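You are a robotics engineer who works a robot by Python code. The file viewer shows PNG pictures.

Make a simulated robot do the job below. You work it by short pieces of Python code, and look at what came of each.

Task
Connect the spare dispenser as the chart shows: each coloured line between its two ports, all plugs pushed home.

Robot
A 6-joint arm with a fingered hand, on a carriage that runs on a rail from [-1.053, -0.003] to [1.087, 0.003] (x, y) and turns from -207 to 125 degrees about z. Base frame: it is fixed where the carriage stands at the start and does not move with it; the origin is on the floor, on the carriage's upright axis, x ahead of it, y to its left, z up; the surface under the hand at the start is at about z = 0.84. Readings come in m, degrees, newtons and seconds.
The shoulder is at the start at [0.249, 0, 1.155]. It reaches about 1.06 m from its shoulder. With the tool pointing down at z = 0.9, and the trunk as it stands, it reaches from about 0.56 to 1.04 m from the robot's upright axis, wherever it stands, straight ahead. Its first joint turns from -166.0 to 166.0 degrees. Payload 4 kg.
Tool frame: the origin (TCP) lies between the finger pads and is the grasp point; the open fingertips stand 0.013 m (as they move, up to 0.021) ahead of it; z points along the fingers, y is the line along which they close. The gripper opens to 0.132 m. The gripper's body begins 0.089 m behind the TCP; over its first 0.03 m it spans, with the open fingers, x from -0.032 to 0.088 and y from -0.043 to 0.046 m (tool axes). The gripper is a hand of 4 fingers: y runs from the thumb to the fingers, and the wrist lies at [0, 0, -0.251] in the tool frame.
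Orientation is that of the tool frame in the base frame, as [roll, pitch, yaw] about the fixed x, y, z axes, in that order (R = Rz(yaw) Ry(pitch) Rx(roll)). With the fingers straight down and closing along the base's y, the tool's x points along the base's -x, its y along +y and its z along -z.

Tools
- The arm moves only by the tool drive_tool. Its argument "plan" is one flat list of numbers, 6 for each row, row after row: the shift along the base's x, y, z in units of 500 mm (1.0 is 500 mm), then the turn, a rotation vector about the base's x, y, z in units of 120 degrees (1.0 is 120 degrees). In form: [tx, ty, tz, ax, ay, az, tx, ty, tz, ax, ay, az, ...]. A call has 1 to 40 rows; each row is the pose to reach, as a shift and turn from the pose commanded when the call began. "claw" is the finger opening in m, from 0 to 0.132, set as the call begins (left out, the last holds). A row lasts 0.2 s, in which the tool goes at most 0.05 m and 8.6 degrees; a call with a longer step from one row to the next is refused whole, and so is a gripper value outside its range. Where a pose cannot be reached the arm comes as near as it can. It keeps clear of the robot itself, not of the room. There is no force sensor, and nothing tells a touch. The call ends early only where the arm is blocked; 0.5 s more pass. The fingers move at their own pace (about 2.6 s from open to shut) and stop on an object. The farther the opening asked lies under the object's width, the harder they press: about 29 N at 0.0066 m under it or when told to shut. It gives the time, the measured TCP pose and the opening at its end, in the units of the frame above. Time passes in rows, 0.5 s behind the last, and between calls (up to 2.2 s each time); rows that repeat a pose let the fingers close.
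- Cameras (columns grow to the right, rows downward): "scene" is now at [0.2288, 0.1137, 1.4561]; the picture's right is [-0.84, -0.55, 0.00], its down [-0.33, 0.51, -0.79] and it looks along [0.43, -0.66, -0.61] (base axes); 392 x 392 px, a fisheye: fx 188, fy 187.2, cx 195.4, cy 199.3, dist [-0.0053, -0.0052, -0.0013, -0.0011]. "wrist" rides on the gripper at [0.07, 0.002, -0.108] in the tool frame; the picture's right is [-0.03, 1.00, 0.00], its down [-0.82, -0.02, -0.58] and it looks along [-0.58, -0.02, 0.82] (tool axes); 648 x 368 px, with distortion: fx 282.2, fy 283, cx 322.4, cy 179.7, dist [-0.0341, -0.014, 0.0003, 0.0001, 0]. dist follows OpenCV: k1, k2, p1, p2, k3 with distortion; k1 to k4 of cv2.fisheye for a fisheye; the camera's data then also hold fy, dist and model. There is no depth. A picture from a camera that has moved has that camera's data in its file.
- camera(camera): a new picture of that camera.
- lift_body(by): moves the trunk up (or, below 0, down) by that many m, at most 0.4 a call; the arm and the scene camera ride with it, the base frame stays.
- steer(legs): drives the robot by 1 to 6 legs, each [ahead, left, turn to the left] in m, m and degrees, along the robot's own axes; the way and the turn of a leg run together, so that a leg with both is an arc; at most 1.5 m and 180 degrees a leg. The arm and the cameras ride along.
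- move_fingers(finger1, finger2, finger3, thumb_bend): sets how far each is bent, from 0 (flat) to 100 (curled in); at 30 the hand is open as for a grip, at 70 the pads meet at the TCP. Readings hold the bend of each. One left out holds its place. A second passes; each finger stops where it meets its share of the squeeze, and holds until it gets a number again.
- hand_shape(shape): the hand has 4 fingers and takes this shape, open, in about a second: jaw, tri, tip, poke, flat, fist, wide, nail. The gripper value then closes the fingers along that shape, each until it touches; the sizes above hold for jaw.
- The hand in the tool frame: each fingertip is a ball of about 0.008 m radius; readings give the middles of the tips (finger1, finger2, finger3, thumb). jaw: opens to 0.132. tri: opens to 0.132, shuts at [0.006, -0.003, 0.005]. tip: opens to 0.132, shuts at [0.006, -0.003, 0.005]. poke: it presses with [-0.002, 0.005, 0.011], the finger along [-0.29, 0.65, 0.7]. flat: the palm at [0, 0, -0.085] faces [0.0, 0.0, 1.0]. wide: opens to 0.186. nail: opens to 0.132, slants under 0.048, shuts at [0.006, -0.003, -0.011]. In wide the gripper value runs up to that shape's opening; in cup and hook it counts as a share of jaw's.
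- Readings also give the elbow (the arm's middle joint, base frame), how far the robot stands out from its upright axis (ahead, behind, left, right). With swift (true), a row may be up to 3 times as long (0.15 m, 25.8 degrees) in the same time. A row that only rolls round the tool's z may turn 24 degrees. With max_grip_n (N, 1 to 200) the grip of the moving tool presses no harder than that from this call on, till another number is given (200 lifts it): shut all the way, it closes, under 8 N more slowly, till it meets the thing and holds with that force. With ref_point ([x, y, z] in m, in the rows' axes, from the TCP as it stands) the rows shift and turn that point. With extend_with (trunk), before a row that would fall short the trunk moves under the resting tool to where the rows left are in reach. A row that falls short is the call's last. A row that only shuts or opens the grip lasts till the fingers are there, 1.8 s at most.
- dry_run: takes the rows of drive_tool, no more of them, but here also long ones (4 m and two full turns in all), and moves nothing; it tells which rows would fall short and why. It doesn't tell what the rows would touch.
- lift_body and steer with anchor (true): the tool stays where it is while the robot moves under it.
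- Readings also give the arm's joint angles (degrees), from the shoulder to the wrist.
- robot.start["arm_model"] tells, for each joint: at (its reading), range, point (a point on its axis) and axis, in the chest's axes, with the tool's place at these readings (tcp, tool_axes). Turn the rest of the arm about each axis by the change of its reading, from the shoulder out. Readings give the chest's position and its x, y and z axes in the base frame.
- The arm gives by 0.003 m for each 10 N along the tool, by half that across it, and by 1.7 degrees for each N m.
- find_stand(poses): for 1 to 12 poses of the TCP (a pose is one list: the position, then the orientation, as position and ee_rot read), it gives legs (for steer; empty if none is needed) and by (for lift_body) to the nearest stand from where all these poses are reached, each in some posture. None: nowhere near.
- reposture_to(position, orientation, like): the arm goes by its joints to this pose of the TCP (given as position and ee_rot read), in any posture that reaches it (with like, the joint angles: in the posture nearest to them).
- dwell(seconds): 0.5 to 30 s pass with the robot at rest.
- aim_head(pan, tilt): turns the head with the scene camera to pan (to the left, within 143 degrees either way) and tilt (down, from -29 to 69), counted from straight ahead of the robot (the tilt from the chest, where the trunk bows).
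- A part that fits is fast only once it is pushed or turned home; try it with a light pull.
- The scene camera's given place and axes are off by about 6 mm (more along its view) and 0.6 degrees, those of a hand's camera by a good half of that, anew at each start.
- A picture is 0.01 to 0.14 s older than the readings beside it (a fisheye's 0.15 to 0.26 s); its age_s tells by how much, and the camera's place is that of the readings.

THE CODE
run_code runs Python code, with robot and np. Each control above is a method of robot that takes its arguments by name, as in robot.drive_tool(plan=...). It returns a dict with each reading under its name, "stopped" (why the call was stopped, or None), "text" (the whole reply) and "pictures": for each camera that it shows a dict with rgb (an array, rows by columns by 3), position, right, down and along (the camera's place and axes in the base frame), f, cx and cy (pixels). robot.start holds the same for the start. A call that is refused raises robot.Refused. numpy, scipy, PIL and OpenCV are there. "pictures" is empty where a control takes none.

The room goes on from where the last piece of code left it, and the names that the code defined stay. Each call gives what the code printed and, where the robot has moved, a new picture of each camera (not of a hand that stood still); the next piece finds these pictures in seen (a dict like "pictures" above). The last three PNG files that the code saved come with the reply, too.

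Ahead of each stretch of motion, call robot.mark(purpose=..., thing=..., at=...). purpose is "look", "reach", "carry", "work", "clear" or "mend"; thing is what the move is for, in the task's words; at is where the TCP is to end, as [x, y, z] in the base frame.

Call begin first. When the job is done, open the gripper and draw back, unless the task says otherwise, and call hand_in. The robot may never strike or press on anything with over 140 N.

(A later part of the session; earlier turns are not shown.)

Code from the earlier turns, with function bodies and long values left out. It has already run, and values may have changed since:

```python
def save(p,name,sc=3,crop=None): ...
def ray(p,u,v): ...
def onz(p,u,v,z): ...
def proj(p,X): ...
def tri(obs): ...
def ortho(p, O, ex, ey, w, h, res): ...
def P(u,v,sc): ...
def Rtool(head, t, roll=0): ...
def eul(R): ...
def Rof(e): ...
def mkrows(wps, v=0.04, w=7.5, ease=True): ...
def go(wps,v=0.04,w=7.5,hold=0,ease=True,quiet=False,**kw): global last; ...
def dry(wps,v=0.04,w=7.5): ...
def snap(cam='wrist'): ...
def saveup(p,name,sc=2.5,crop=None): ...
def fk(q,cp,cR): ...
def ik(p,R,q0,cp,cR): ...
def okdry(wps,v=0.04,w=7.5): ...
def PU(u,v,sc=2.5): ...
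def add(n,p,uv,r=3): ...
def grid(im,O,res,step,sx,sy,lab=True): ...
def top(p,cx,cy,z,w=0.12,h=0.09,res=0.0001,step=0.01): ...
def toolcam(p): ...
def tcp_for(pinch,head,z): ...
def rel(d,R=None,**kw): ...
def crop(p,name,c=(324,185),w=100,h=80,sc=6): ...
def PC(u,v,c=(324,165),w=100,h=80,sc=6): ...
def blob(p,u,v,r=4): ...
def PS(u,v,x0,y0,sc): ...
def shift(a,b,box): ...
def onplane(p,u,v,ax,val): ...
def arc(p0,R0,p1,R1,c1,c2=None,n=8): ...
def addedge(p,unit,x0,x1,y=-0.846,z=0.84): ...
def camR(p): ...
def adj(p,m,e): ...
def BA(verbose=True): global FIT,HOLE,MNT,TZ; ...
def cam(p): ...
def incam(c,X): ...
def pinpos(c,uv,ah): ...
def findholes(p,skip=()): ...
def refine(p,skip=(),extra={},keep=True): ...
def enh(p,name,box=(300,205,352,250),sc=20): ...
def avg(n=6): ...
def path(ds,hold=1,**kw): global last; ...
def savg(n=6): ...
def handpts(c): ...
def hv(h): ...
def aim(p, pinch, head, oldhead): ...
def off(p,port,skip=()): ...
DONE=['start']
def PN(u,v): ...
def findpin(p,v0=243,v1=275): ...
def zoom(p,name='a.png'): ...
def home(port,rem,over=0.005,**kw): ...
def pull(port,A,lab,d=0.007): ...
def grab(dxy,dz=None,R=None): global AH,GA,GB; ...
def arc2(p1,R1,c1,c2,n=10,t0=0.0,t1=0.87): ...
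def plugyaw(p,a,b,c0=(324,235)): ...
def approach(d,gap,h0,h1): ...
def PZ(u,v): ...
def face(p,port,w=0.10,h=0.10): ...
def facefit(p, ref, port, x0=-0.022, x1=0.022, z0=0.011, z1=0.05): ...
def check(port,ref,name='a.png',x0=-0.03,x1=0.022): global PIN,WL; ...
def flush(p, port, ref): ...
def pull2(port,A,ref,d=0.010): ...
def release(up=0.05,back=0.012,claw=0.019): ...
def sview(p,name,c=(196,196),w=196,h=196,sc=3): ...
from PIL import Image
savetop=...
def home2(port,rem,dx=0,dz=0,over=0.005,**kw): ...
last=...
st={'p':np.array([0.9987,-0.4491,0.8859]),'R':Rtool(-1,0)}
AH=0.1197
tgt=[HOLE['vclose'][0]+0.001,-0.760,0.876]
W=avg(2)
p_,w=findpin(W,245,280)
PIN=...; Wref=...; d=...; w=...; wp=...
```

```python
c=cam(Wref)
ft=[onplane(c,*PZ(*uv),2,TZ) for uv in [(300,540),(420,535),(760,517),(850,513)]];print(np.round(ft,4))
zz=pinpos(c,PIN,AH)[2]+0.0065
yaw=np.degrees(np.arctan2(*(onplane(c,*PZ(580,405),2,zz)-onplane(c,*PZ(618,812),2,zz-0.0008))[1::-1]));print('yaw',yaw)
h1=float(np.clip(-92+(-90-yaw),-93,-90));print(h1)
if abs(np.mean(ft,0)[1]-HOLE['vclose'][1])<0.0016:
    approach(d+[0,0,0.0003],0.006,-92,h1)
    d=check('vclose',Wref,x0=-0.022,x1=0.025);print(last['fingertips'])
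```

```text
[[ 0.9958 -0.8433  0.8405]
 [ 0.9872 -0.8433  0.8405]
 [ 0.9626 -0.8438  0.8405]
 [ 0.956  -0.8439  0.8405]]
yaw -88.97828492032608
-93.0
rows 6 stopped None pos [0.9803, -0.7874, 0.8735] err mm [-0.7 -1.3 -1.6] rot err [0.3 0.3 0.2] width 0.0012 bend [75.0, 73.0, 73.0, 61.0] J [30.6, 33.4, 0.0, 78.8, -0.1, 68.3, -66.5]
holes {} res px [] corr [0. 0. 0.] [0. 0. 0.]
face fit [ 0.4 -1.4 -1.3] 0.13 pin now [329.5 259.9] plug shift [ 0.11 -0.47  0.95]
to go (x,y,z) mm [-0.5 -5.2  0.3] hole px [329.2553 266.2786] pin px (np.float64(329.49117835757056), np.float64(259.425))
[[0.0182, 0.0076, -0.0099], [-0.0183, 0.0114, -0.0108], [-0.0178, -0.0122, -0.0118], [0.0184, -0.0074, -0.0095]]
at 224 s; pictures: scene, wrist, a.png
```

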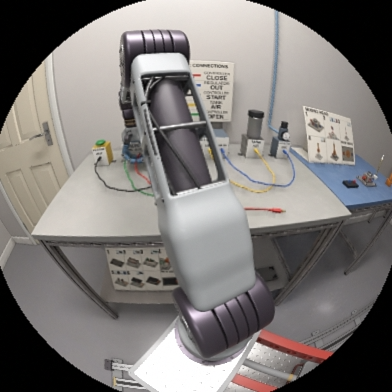

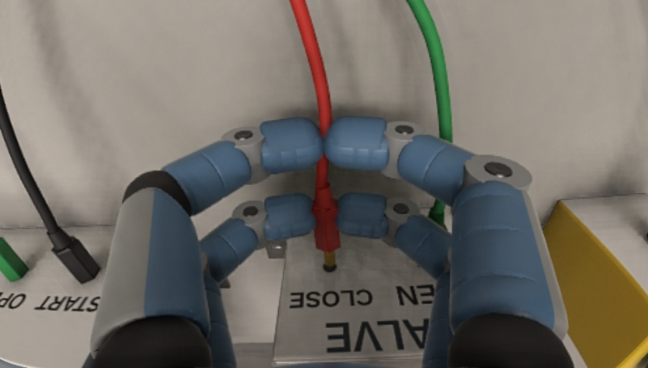

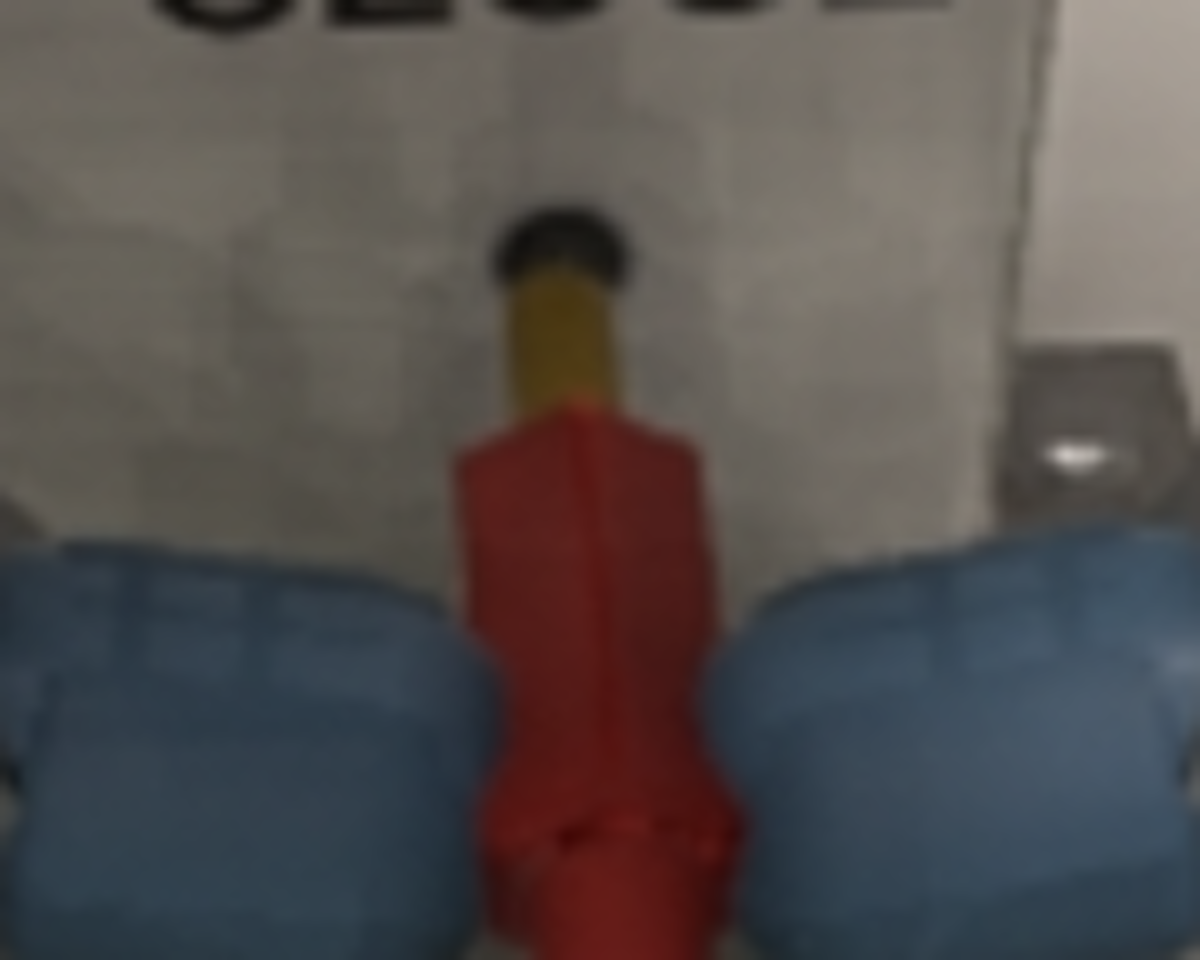

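```python
robot.mark(purpose="work",thing="push the red plug home in VALVE CLOSE",at=[float(a) for a in st['p']+[0,-0.024,0]])
path([[-0.0003,-0.0025,0.0002],[-0.0003,-0.005,0.0002],[-0.0003,-0.007,0.0002],[-0.0003,-0.009,0.0002]],hold=0)
d=check('vclose',Wref,x0=-0.022,x1=0.025)
```

```text
stopped None cmd [ 0.9807 -0.7951  0.8753] pos [0.9793, -0.7948, 0.8733] rot [-179.7, -0.3, 87.2] width 0.0012 bend [75.0, 73.0, 73.0, 61.0]
holes {} res px [] corr [0. 0. 0.] [0. 0. 0.]
face fit [-0.6  0.6  0.1] 0.14 pin now [330.3 256.2] plug shift [ 0.52 -0.23  0.84]
to go (x,y,z) mm [0.8 3.1 0.9] hole px [330.6886 256.8887] pin px (np.float64(329.49117835757056), np.float64(259.425))
at 225 s; pictures: scene, wrist, a.png
```

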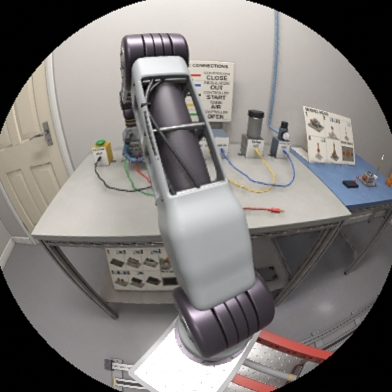

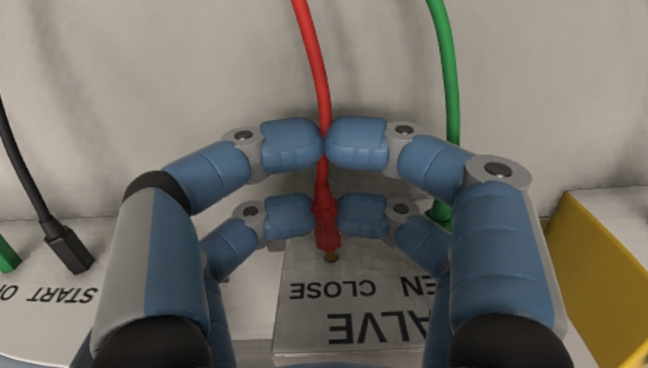

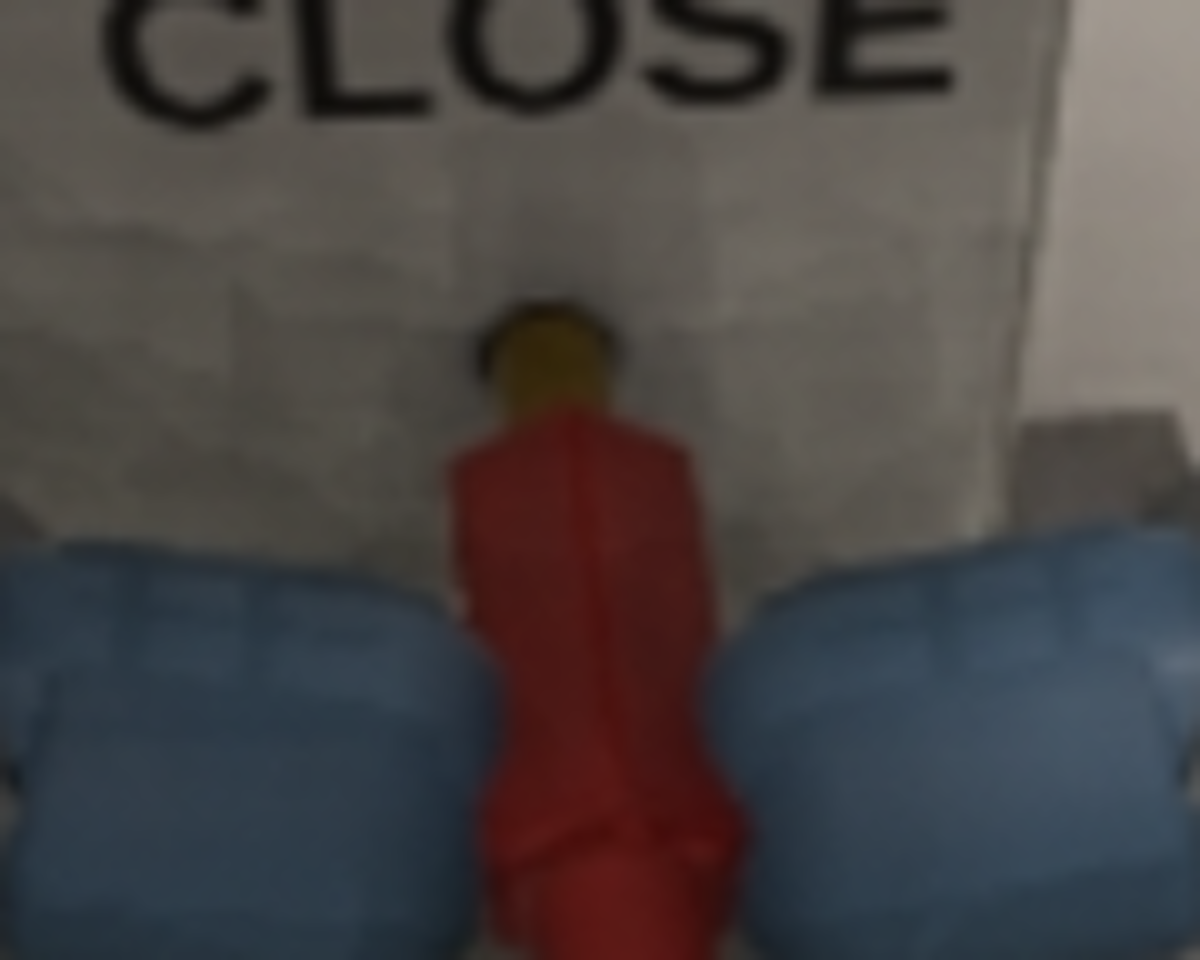

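```python
A=home2('vclose',0.0105,0.0007,0.0003,max_grip_n=20)
```

```text
stopped None cmd [ 0.9814 -0.8106  0.8756] pos [0.9817, -0.8061, 0.8742] rot [-179.6, -0.4, 87.1] width 0.0007 bend [75.0, 74.0, 73.0, 61.0]
holes {} res px [] corr [0. 0. 0.] [0. 0. 0.]
fit 0.24 ridge end if flush (zoom px) [np.float64(593.5324447631012)] [np.float64(388.3182900279371)]
to go (x,y,z) mm [-0.9 13.4  0.6] hole px [326.0546 242.8175] pin px (np.float64(329.49117835757056), np.float64(259.425))
cmd-cam y -0.07356785469438942 flat top edge if flush 402.97097601753933 [[0.0176, 0.0066, -0.0113], [-0.0185, 0.0108, -0.0121], [-0.0178, -0.0122, -0.0118], [0.0184, -0.0074, -0.0095]]
at 227 s; pictures: scene, wrist, a.png
```

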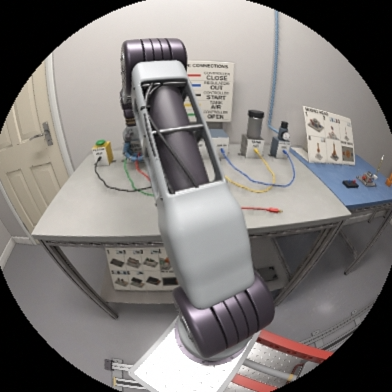

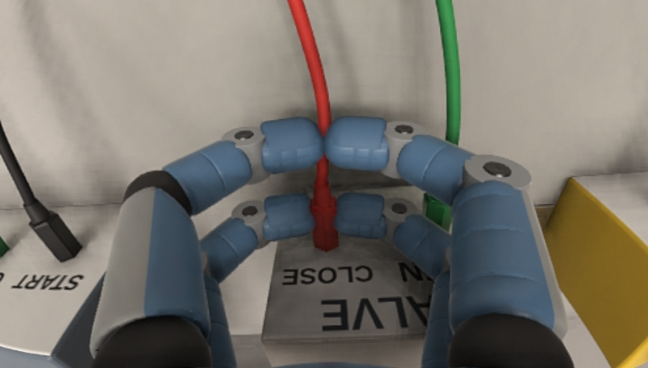

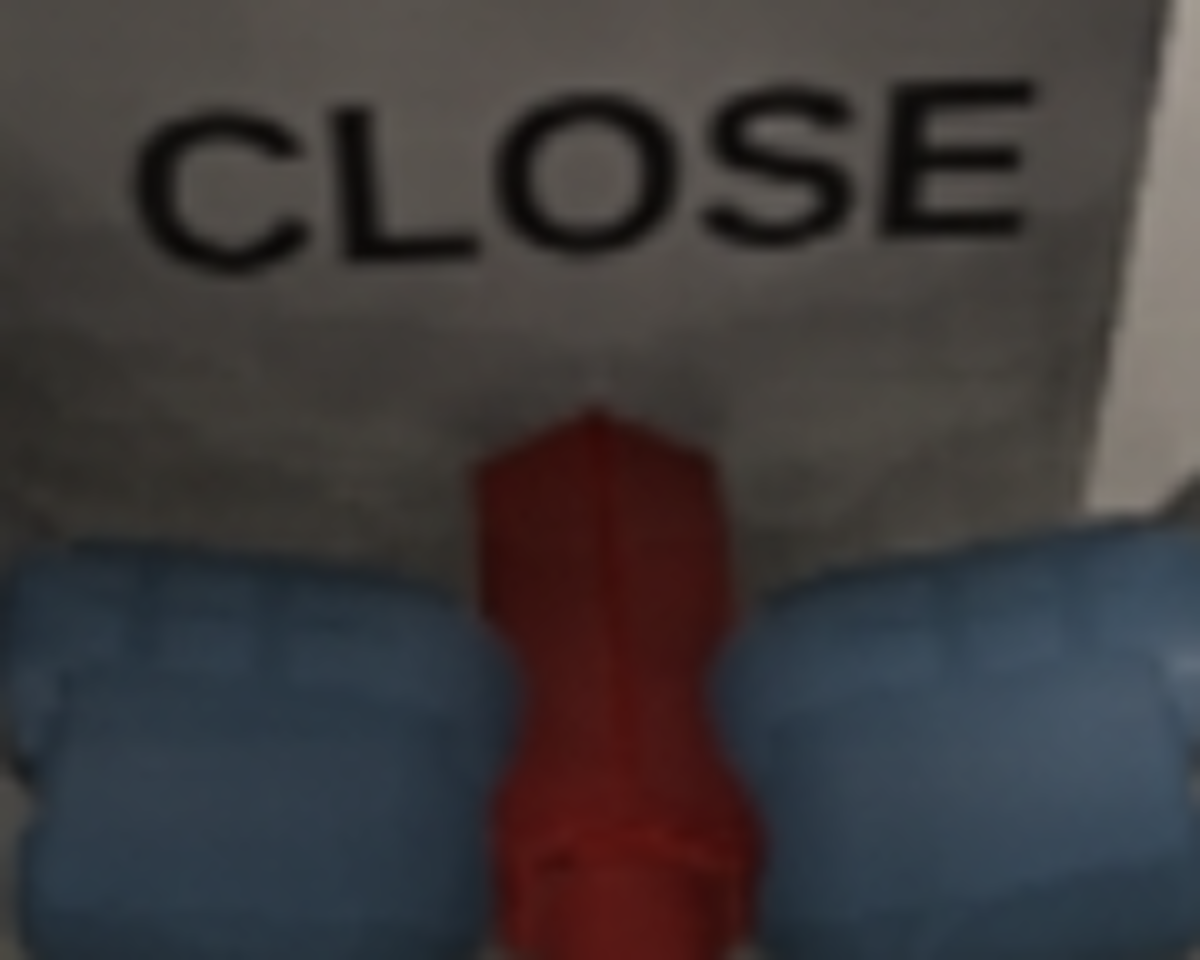

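```python
B=pull2('vclose',A,Wref)
S=savg(5)
im=top(S,0.55,-0.52,TZ+0.006,0.3,0.2,0.0003,0.02);(im if hasattr(im,'save') else Image.fromarray(im)).save('a.png')
```

```text
stopped None cmd [ 0.9814 -0.8006  0.8756] pos [0.9799, -0.8056, 0.8746] rot [-179.9, -0.2, 87.0] width 0.0012 bend [75.0, 73.0, 72.0, 61.0]
holes {} res px [] corr [0. 0. 0.] [0. 0. 0.]
fit 0.21 ridge end if flush (zoom px) [np.float64(584.4874906407478)] [np.float64(376.8642420415847)]
to go (x,y,z) mm [-0.6 11.4 -0.5] hole px [326.889  243.9971] pin px (np.float64(329.49117835757056), np.float64(259.425))
cmd-cam y -0.06561580479069162 plug [0.63 1.02 0.97] label [1.04 1.09 0.98] [[0.0178, 0.0069, -0.0108], [-0.0176, 0.0111, -0.0106], [-0.017, -0.0127, -0.0106], [0.0186, -0.0091, -0.0094]]
at 228 s; pictures: scene, wrist, b.png, a.png
```

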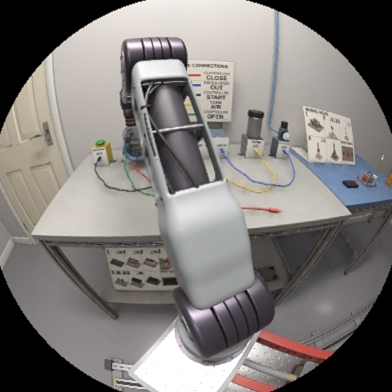

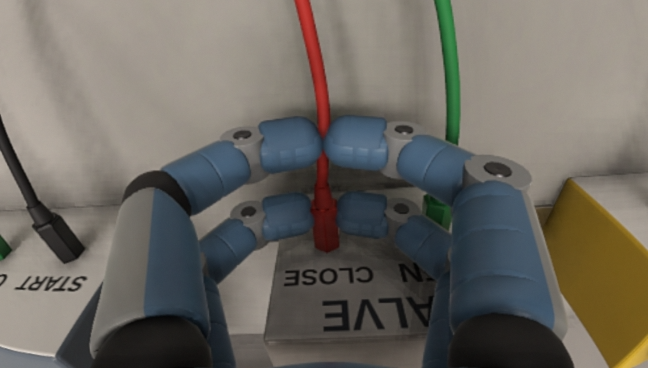

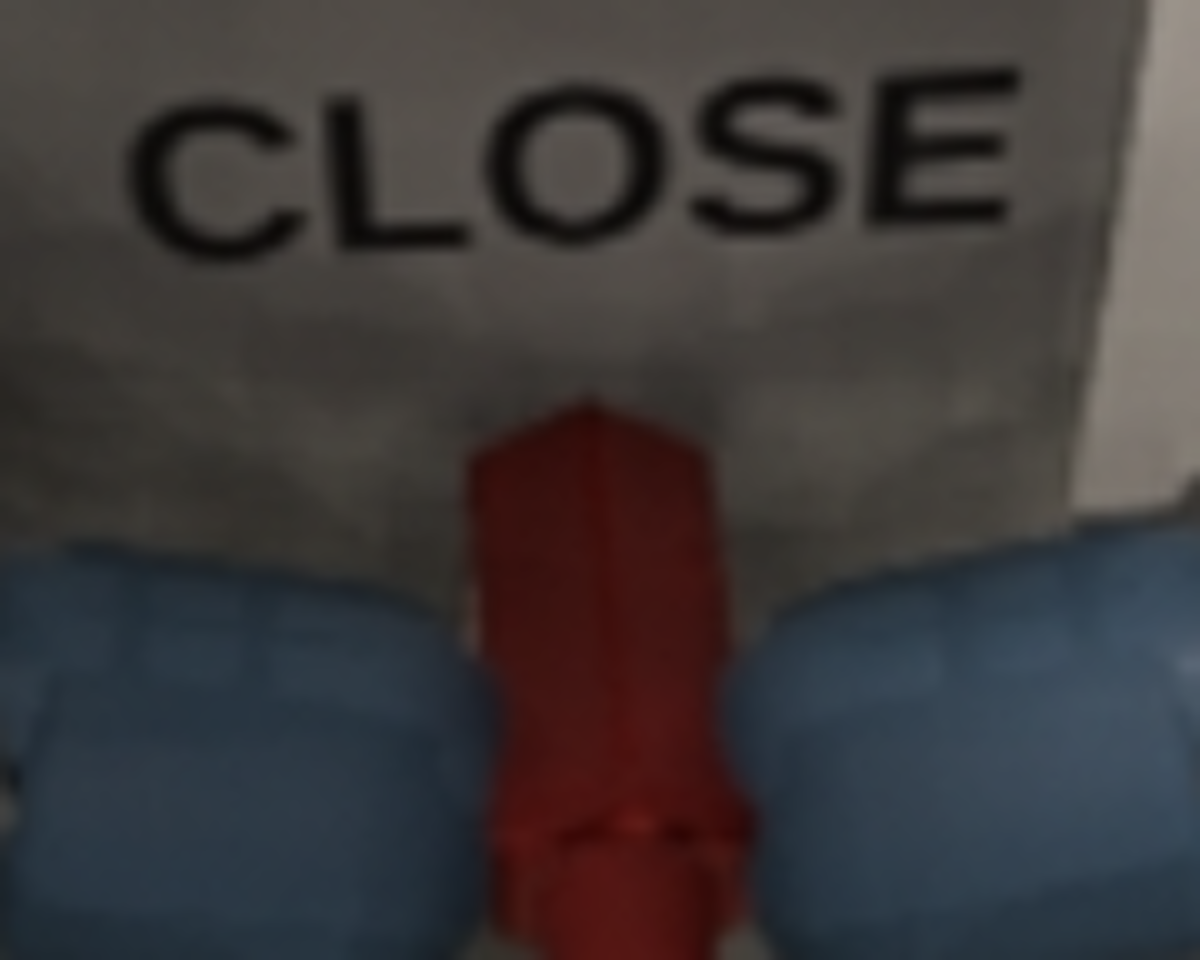

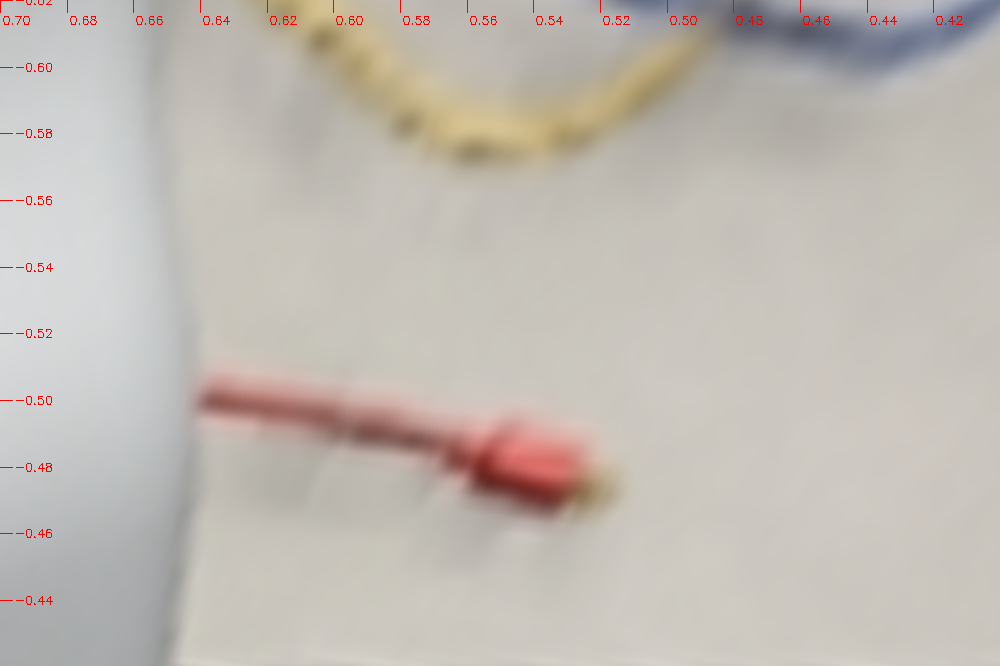

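```python
DONE.append('vclose')
release(up=0.045,back=0.015,claw=0.019)
robot.mark(purpose="reach",thing="red line's near plug",at=[0.562,-0.479,0.839])
wp=arc2([0.563,-0.479,0.883],Rtool(167,0),[0.92,-0.70,0.935],[0.63,-0.52,0.925],n=12,t0=0.05,t1=0.95)
if okdry(wp):
    go(wp,v=0.04,w=8.2,hold=1,claw=0.022)
    W=avg(3);refine(W,skip=DONE,keep=False);saveup(W,'b.png',2)
    print(handpts(cam(W)));savetop(W,0.555,-0.478)
```

```text
stopped None cmd [ 0.9814 -0.7856  0.9206] pos [0.9814, -0.7873, 0.9187] rot [-179.8, -0.1, 86.7] width 0.0196 bend [70.0, 70.0, 70.0, 54.0]
rows 17 stopped None pos [0.5596, -0.4807, 0.8806] err mm [-3.4 -1.7 -2.4] rot err [-0.1 -0.4 -0.3] width 0.0215 bend [69.0, 69.0, 69.0, 53.0] J [86.8, -2.8, 0.0, 129.3, 0.4, 53.7, -22.5]
holes {} res px [] corr [0. 0. 0.] [0. 0. 0.]
(array([ 0.5416, -0.4755,  0.8747]), array([ 0.5763, -0.4845,  0.875 ]))
at 233 s; pictures: scene, wrist, b.png, a.png
```

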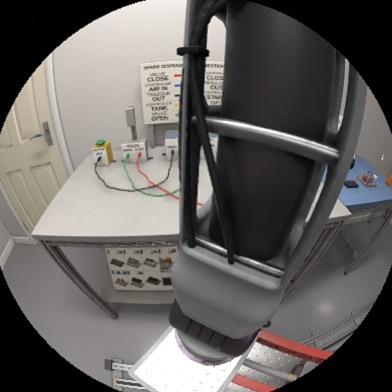

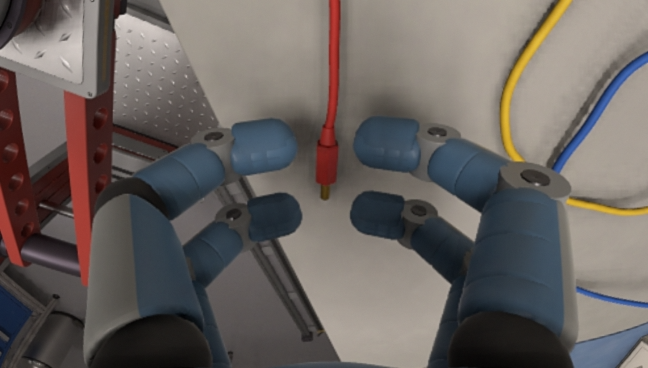

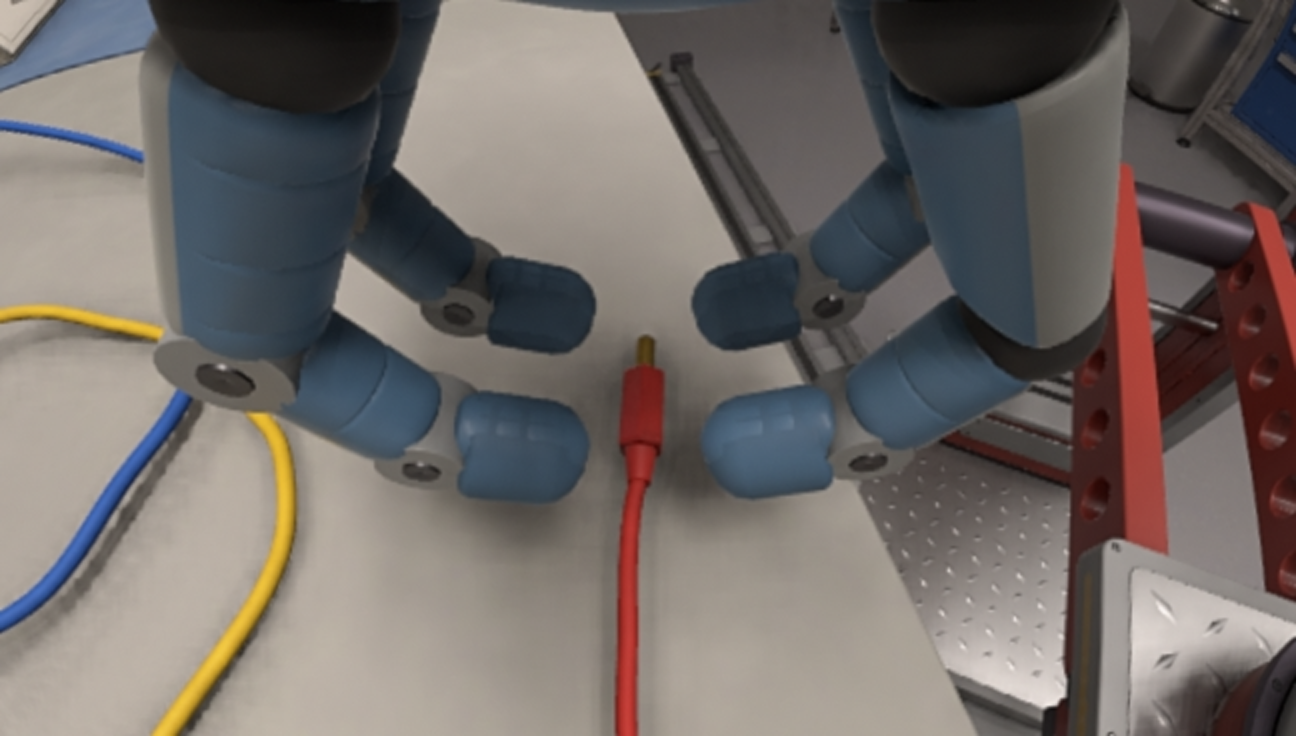

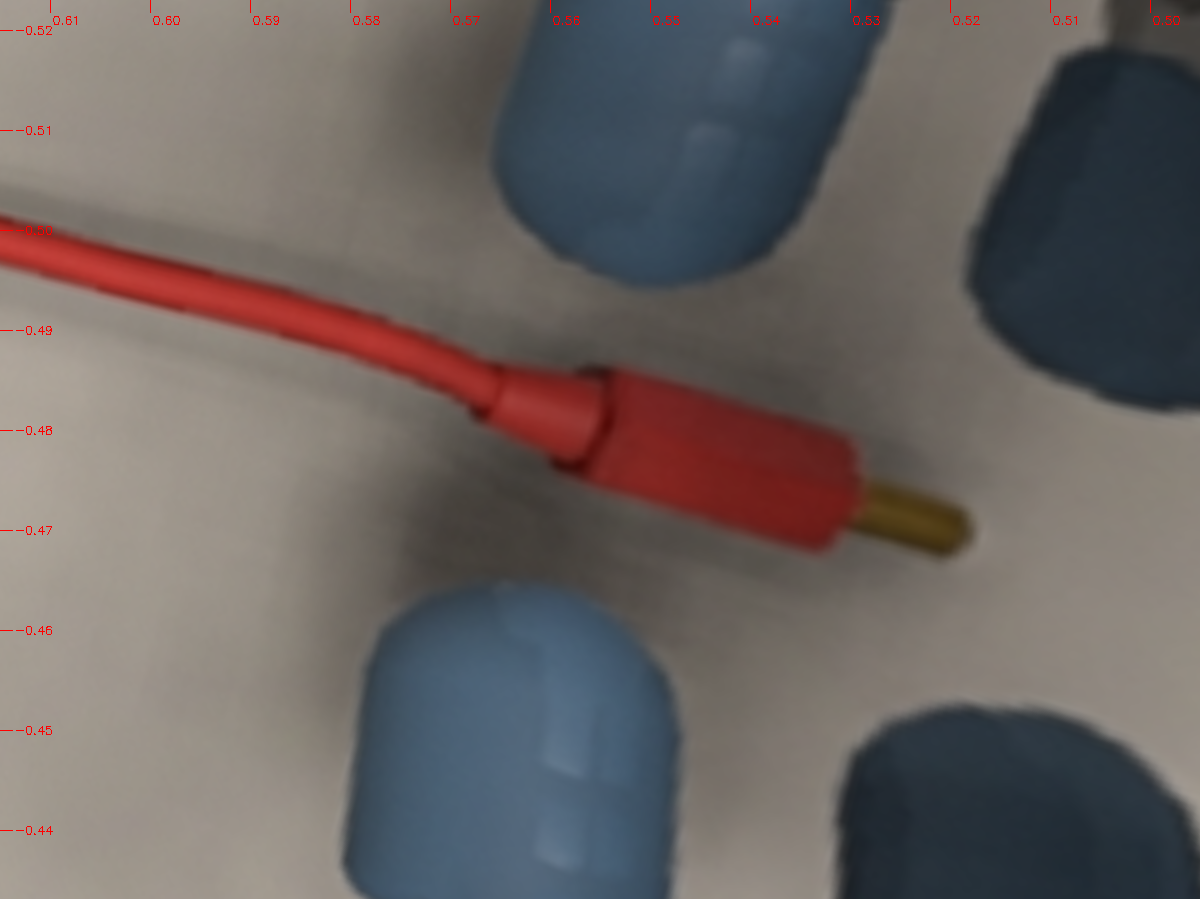

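```python
grab([0.0055,-0.0042],0.8385-st['p'][2],Rtool(163.5,0))
```

```text
rows 6 stopped None pos [0.5679, -0.4845, 0.8363] err mm [-0.6 -1.3 -2.2] rot err [ 0.  -0.3 -0.4] width 0.0218 bend [69.0, 69.0, 69.0, 53.0] J [85.3, 1.0, 0.0, 133.1, 0.3, 46.1, -17.6]
(array([ 0.5475, -0.4776,  0.8325]), array([ 0.5817, -0.4887,  0.8327]))
rows 5 stopped None pos [0.5675, -0.4846, 0.8372] err mm [-1.  -1.4 -1.3] rot err [-0.1 -0.4 -0.3] width 0.0057 bend [74.0, 72.0, 72.0, 60.0] J [85.5, 1.0, 0.0, 133.0, 0.5, 46.1, -17.9]
holes {} res px [] corr [0. 0. 0.] [0. 0. 0.]
(array([ 0.5476, -0.4777,  0.8326]), array([ 0.5818, -0.4887,  0.8329])) [[0.0186, 0.0074, -0.0112], [-0.018, 0.0131, -0.0117], [-0.0182, -0.0131, -0.0104], [0.0179, -0.0094, -0.011]]
pin (np.float64(329.62238023952096), np.float64(257.425)) 8.48046875 AH 0.11767176913238571
at 236 s; pictures: scene, wrist, a.png, b.png
```

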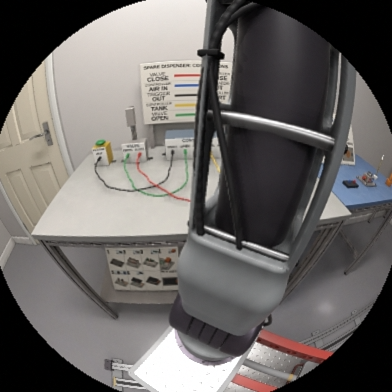

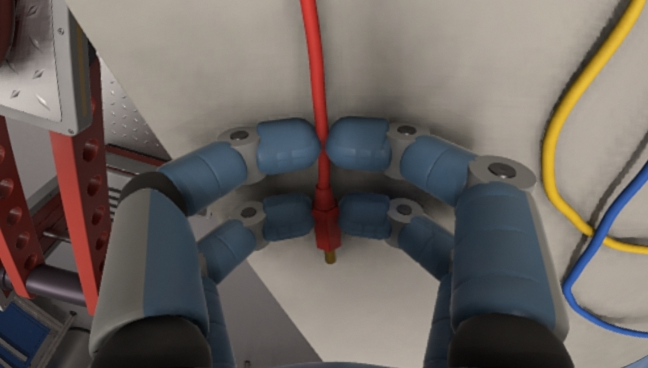

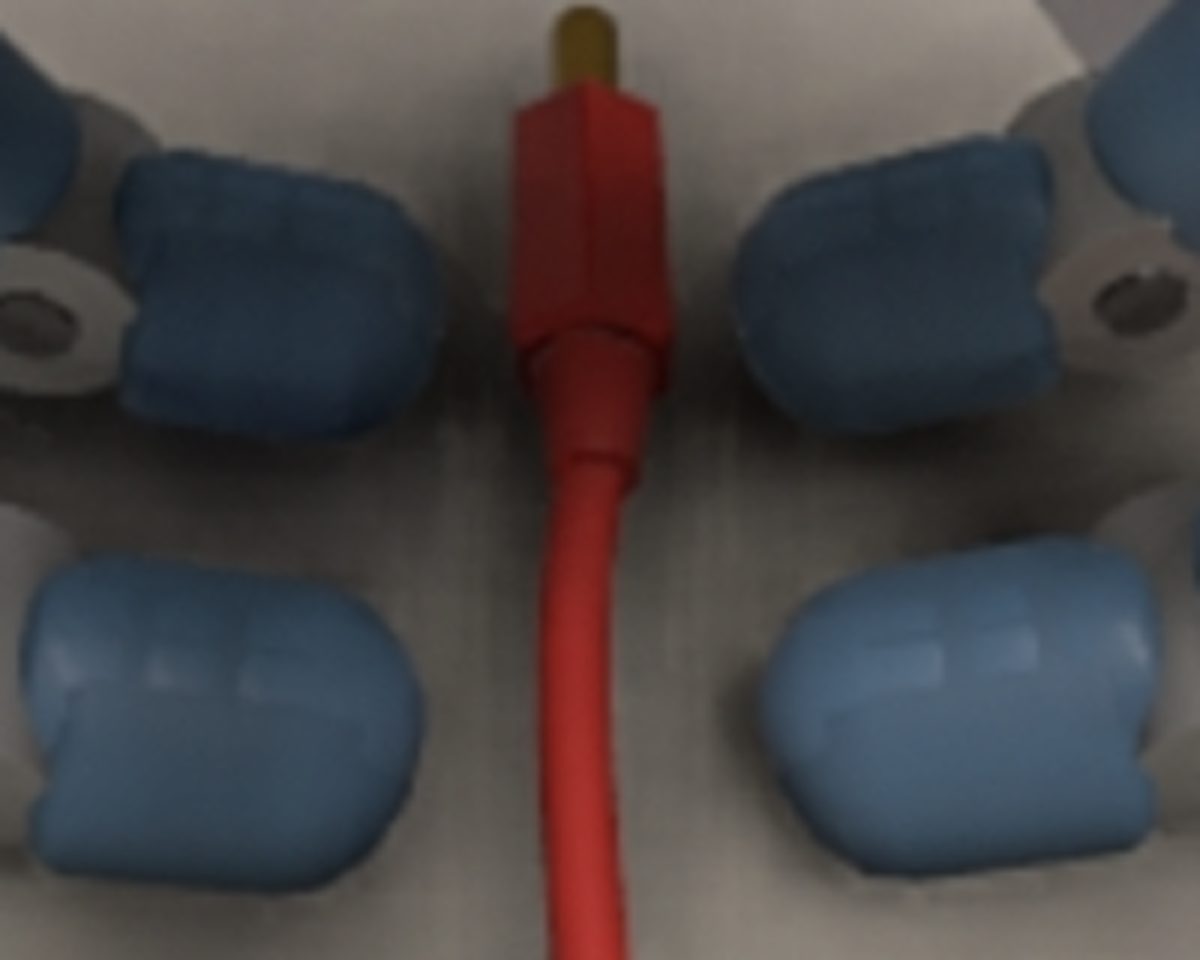

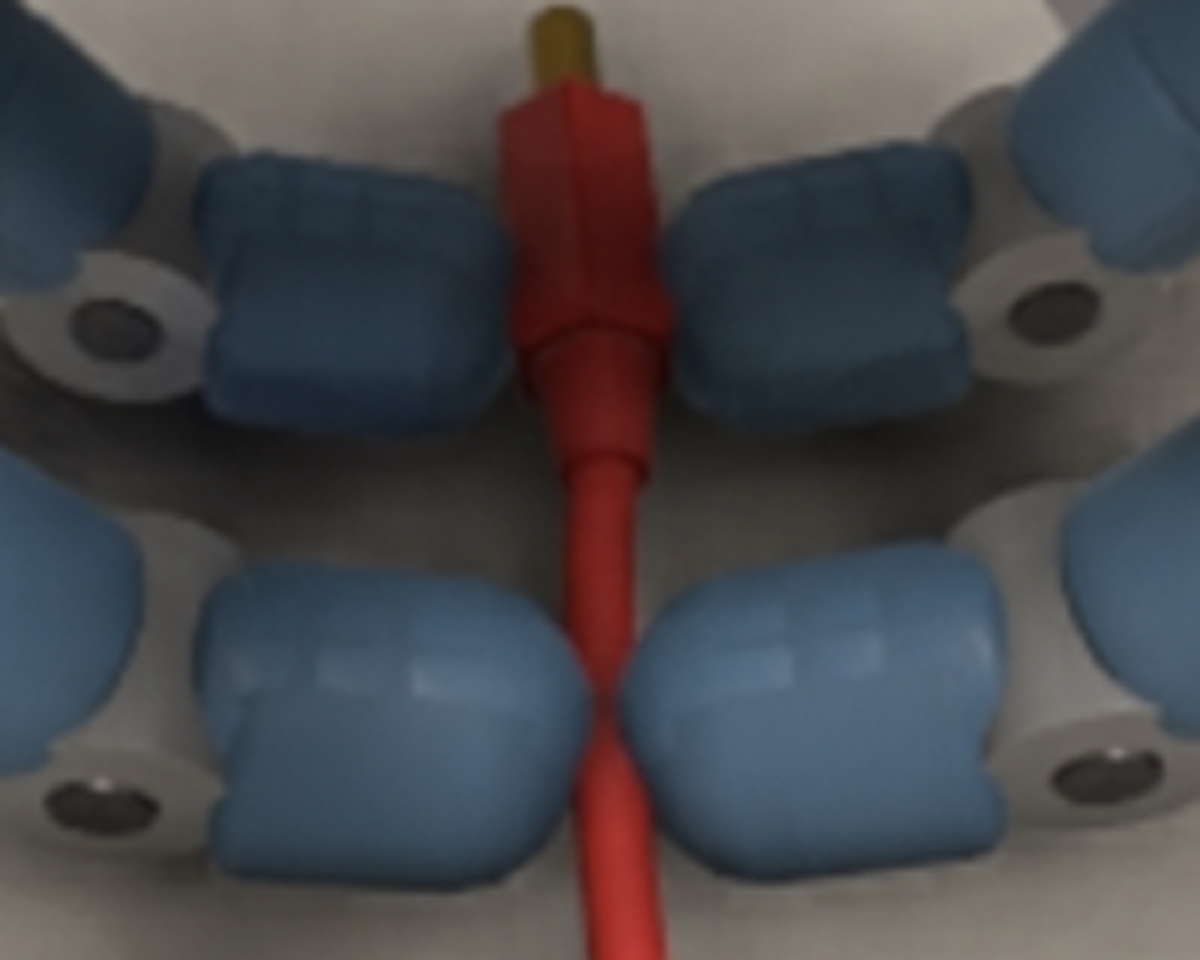

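```python
AH=0.1195
tgt=[HOLE['cclose'][0]+0.002,-0.760,0.876]
robot.mark(purpose="carry",thing="red plug to CONTROLLER CLOSE",at=[float(a) for a in tgt])
path([[0,0,0.004],[0,-0.001,0.011],[0.001,-0.003,0.019],[0.003,-0.006,0.027]],hold=0)
W=avg(2);p_,w=findpin(W,245,280);print(p_,w,last['fingertips']);crop(W,'b.png',(324,190))
if 248<p_[1]<266:
    wp=arc2(tgt,Rtool(-92,0),[0.64,-0.53,0.92],[0.738,-0.60,0.905],n=12,t0=0.0,t1=0.8)
    if okdry(wp):
        go(wp,v=0.028,hold=1,max_grip_n=14)
        Wref=avg(3);h=findholes(Wref,skip=DONE);c=cam(Wref)
        for n,(uv,m) in h.items(): print(n,uv,m,np.round((onplane(c,*uv,1,HOLE[n][1])-HOLE[n])*1000,1))
        refine(Wref,skip=DONE,keep=False);PIN,w=findpin(Wref,245,280);print(PIN,w,last['fingertips']);d=off(Wref,'cclose');zoom(Wref,'a.png')
        S=savg(4);sview(S,'s.png',(200,190),120,60,6)
```

```text
stopped None cmd [ 0.5715 -0.4892  0.8655] pos [0.5708, -0.491, 0.8633] rot [-179.9, -0.3, -16.7] width 0.0051 bend [75.0, 73.0, 73.0, 60.0]
(np.float64(330.07612456747404), np.float64(257.8)) 9.03125 [[0.0186, 0.0074, -0.0112], [-0.0178, 0.0122, -0.0118], [-0.018, -0.0112, -0.0107], [0.0179, -0.0094, -0.011]]
rows 20 stopped None pos [0.7354, -0.7606, 0.873] err mm [-0.3 -0.6 -3. ] rot err [ 0.4 -0.3 -0.2] width 0.0033 bend [75.0, 74.0, 73.0, 86.0] J [53.9, 24.7, 0.0, 93.3, 0.2, 62.4, -90.5]
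cclose [333.655  295.1789] 0.986 [1. 0. 1.]
holes {'cclose': 0.986} res px [-0. -0.] corr [-0.9  0.4 -0.6] [ 0.02  0.01 -0.02]
(np.float64(329.5326280974381), np.float64(259.3)) 9.30078125 [[0.0182, 0.0069, -0.0111], [-0.0182, 0.0117, -0.0121], [-0.018, -0.0119, -0.0122], [0.0192, -0.0079, -0.0109]]
to go (x,y,z) mm [  0.8 -31.6   0.7] hole px [333.6176 295.1498] pin px (np.float64(329.5326280974381), np.float64(259.3))
at 242 s; pictures: scene, wrist, b.png, a.png, s.png
```

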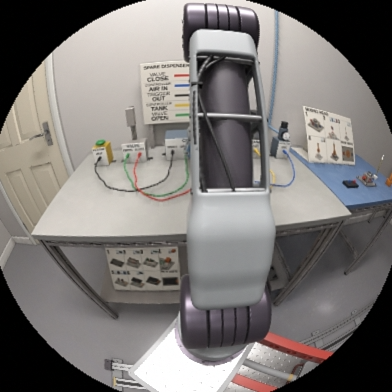

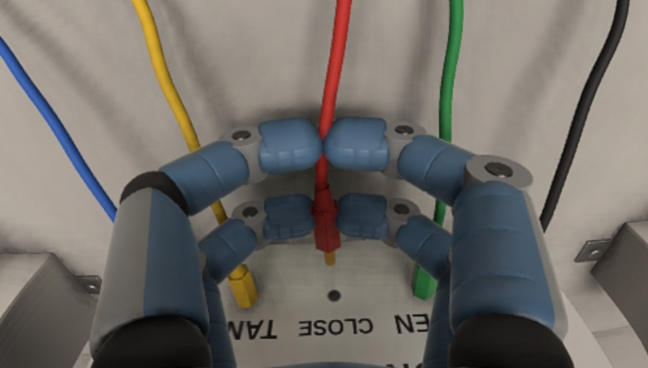

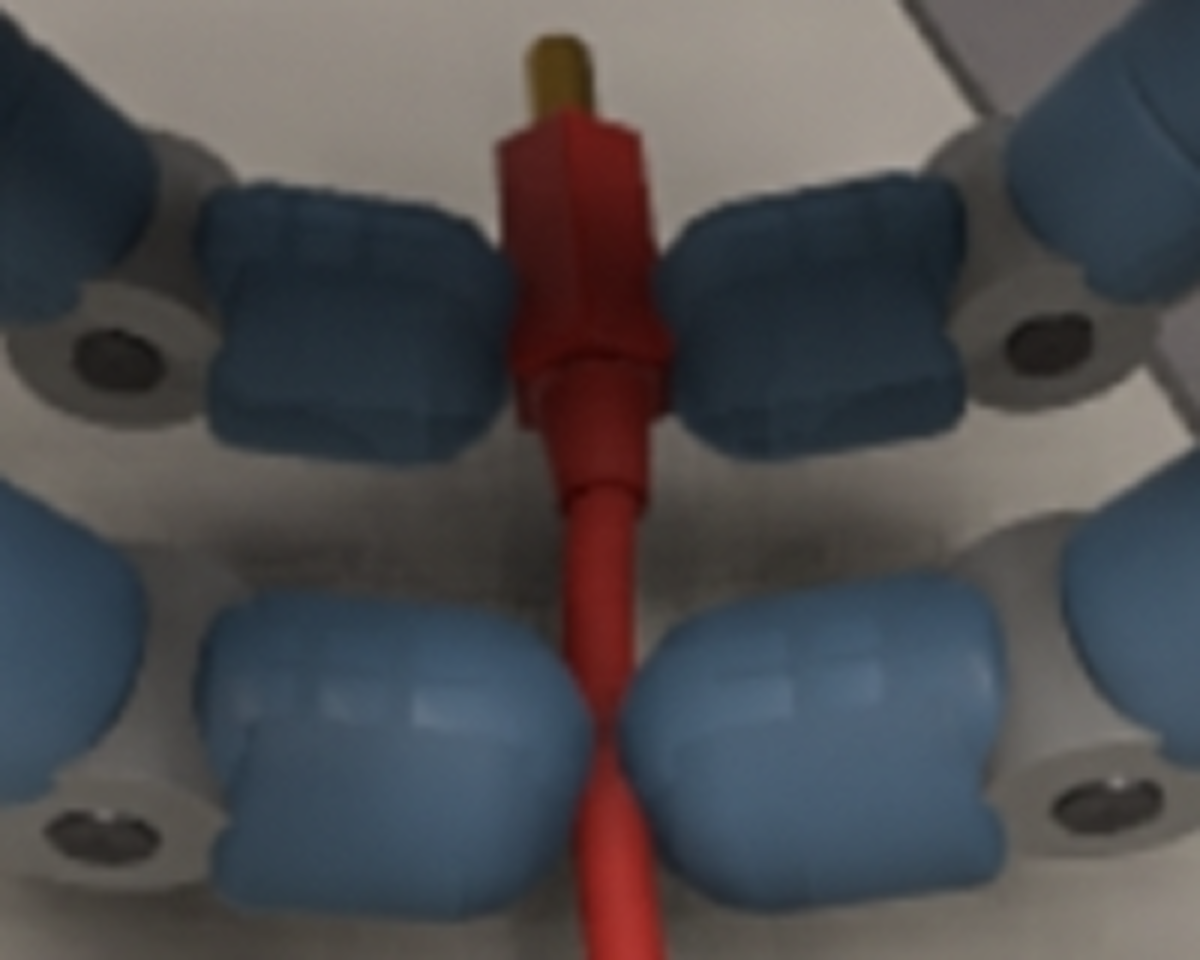

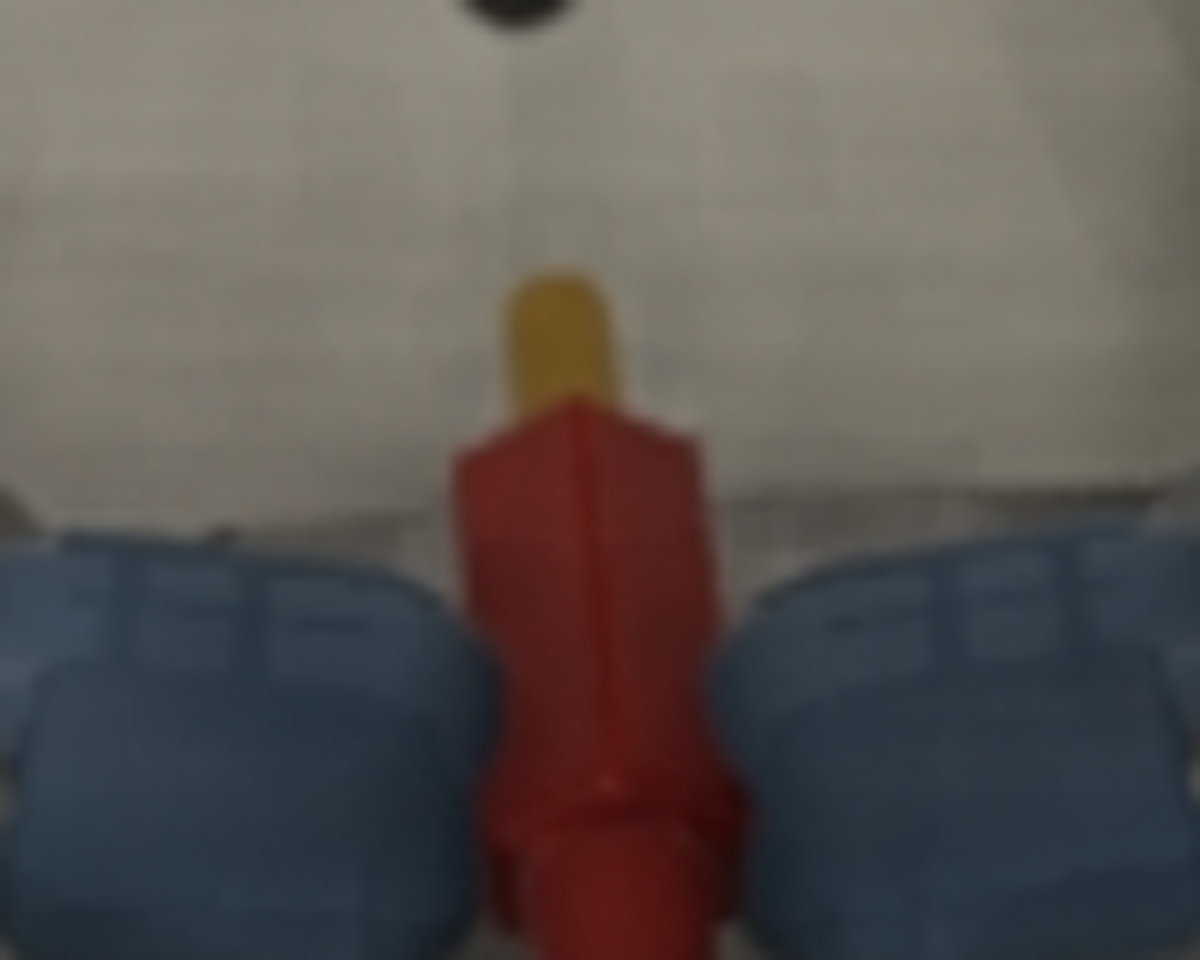

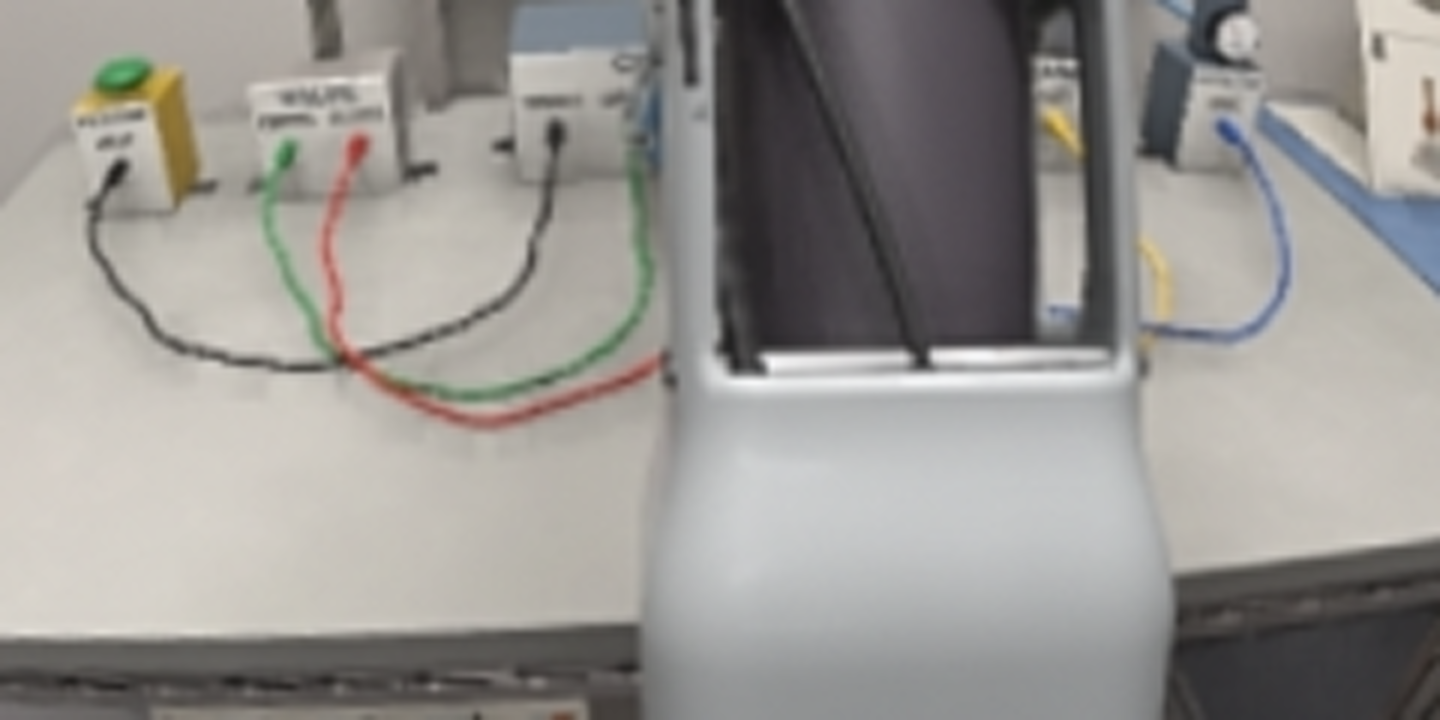

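```python
c=cam(Wref)
ft=[onplane(c,*PZ(*uv),2,TZ) for uv in [(300,526),(420,515),(800,493),(1050,487)]];print(np.round(ft,4))
if abs(np.mean(ft,0)[1]-HOLE['cclose'][1])<0.002:
    approach(d+[0,0,0.0002],0.006,-92,-92.3)
    d=check('cclose',Wref,x0=-0.022,x1=0.022);print(last['fingertips'])
```

```text
[[ 0.7509 -0.8439  0.8405]
 [ 0.7423 -0.8444  0.8405]
 [ 0.715  -0.8447  0.8405]
 [ 0.697  -0.8441  0.8405]]
rows 6 stopped None pos [0.7372, -0.7878, 0.8742] err mm [ 0.4 -2.2 -2.7] rot err [ 0.4 -0.3  0.1] width 0.0033 bend [75.0, 74.0, 73.0, 86.0] J [53.5, 27.9, 0.0, 88.0, 0.2, 64.5, -90.2]
holes {} res px [] corr [0. 0. 0.] [0. 0. 0.]
face fit [-0.2 -0.  -0.4] 0.2 pin now [329.5 259.9] plug shift [-0.26 -0.4   0.94]
to go (x,y,z) mm [-1.1 -6.1 -0. ] hole px [328.041  266.6997] pin px (np.float64(329.5326280974381), np.float64(259.3))
[[0.0182, 0.0069, -0.0111], [-0.0182, 0.0117, -0.0121], [-0.018, -0.0119, -0.0122], [0.0192, -0.0079, -0.0109]]
at 243 s; pictures: scene, wrist, a.png
```

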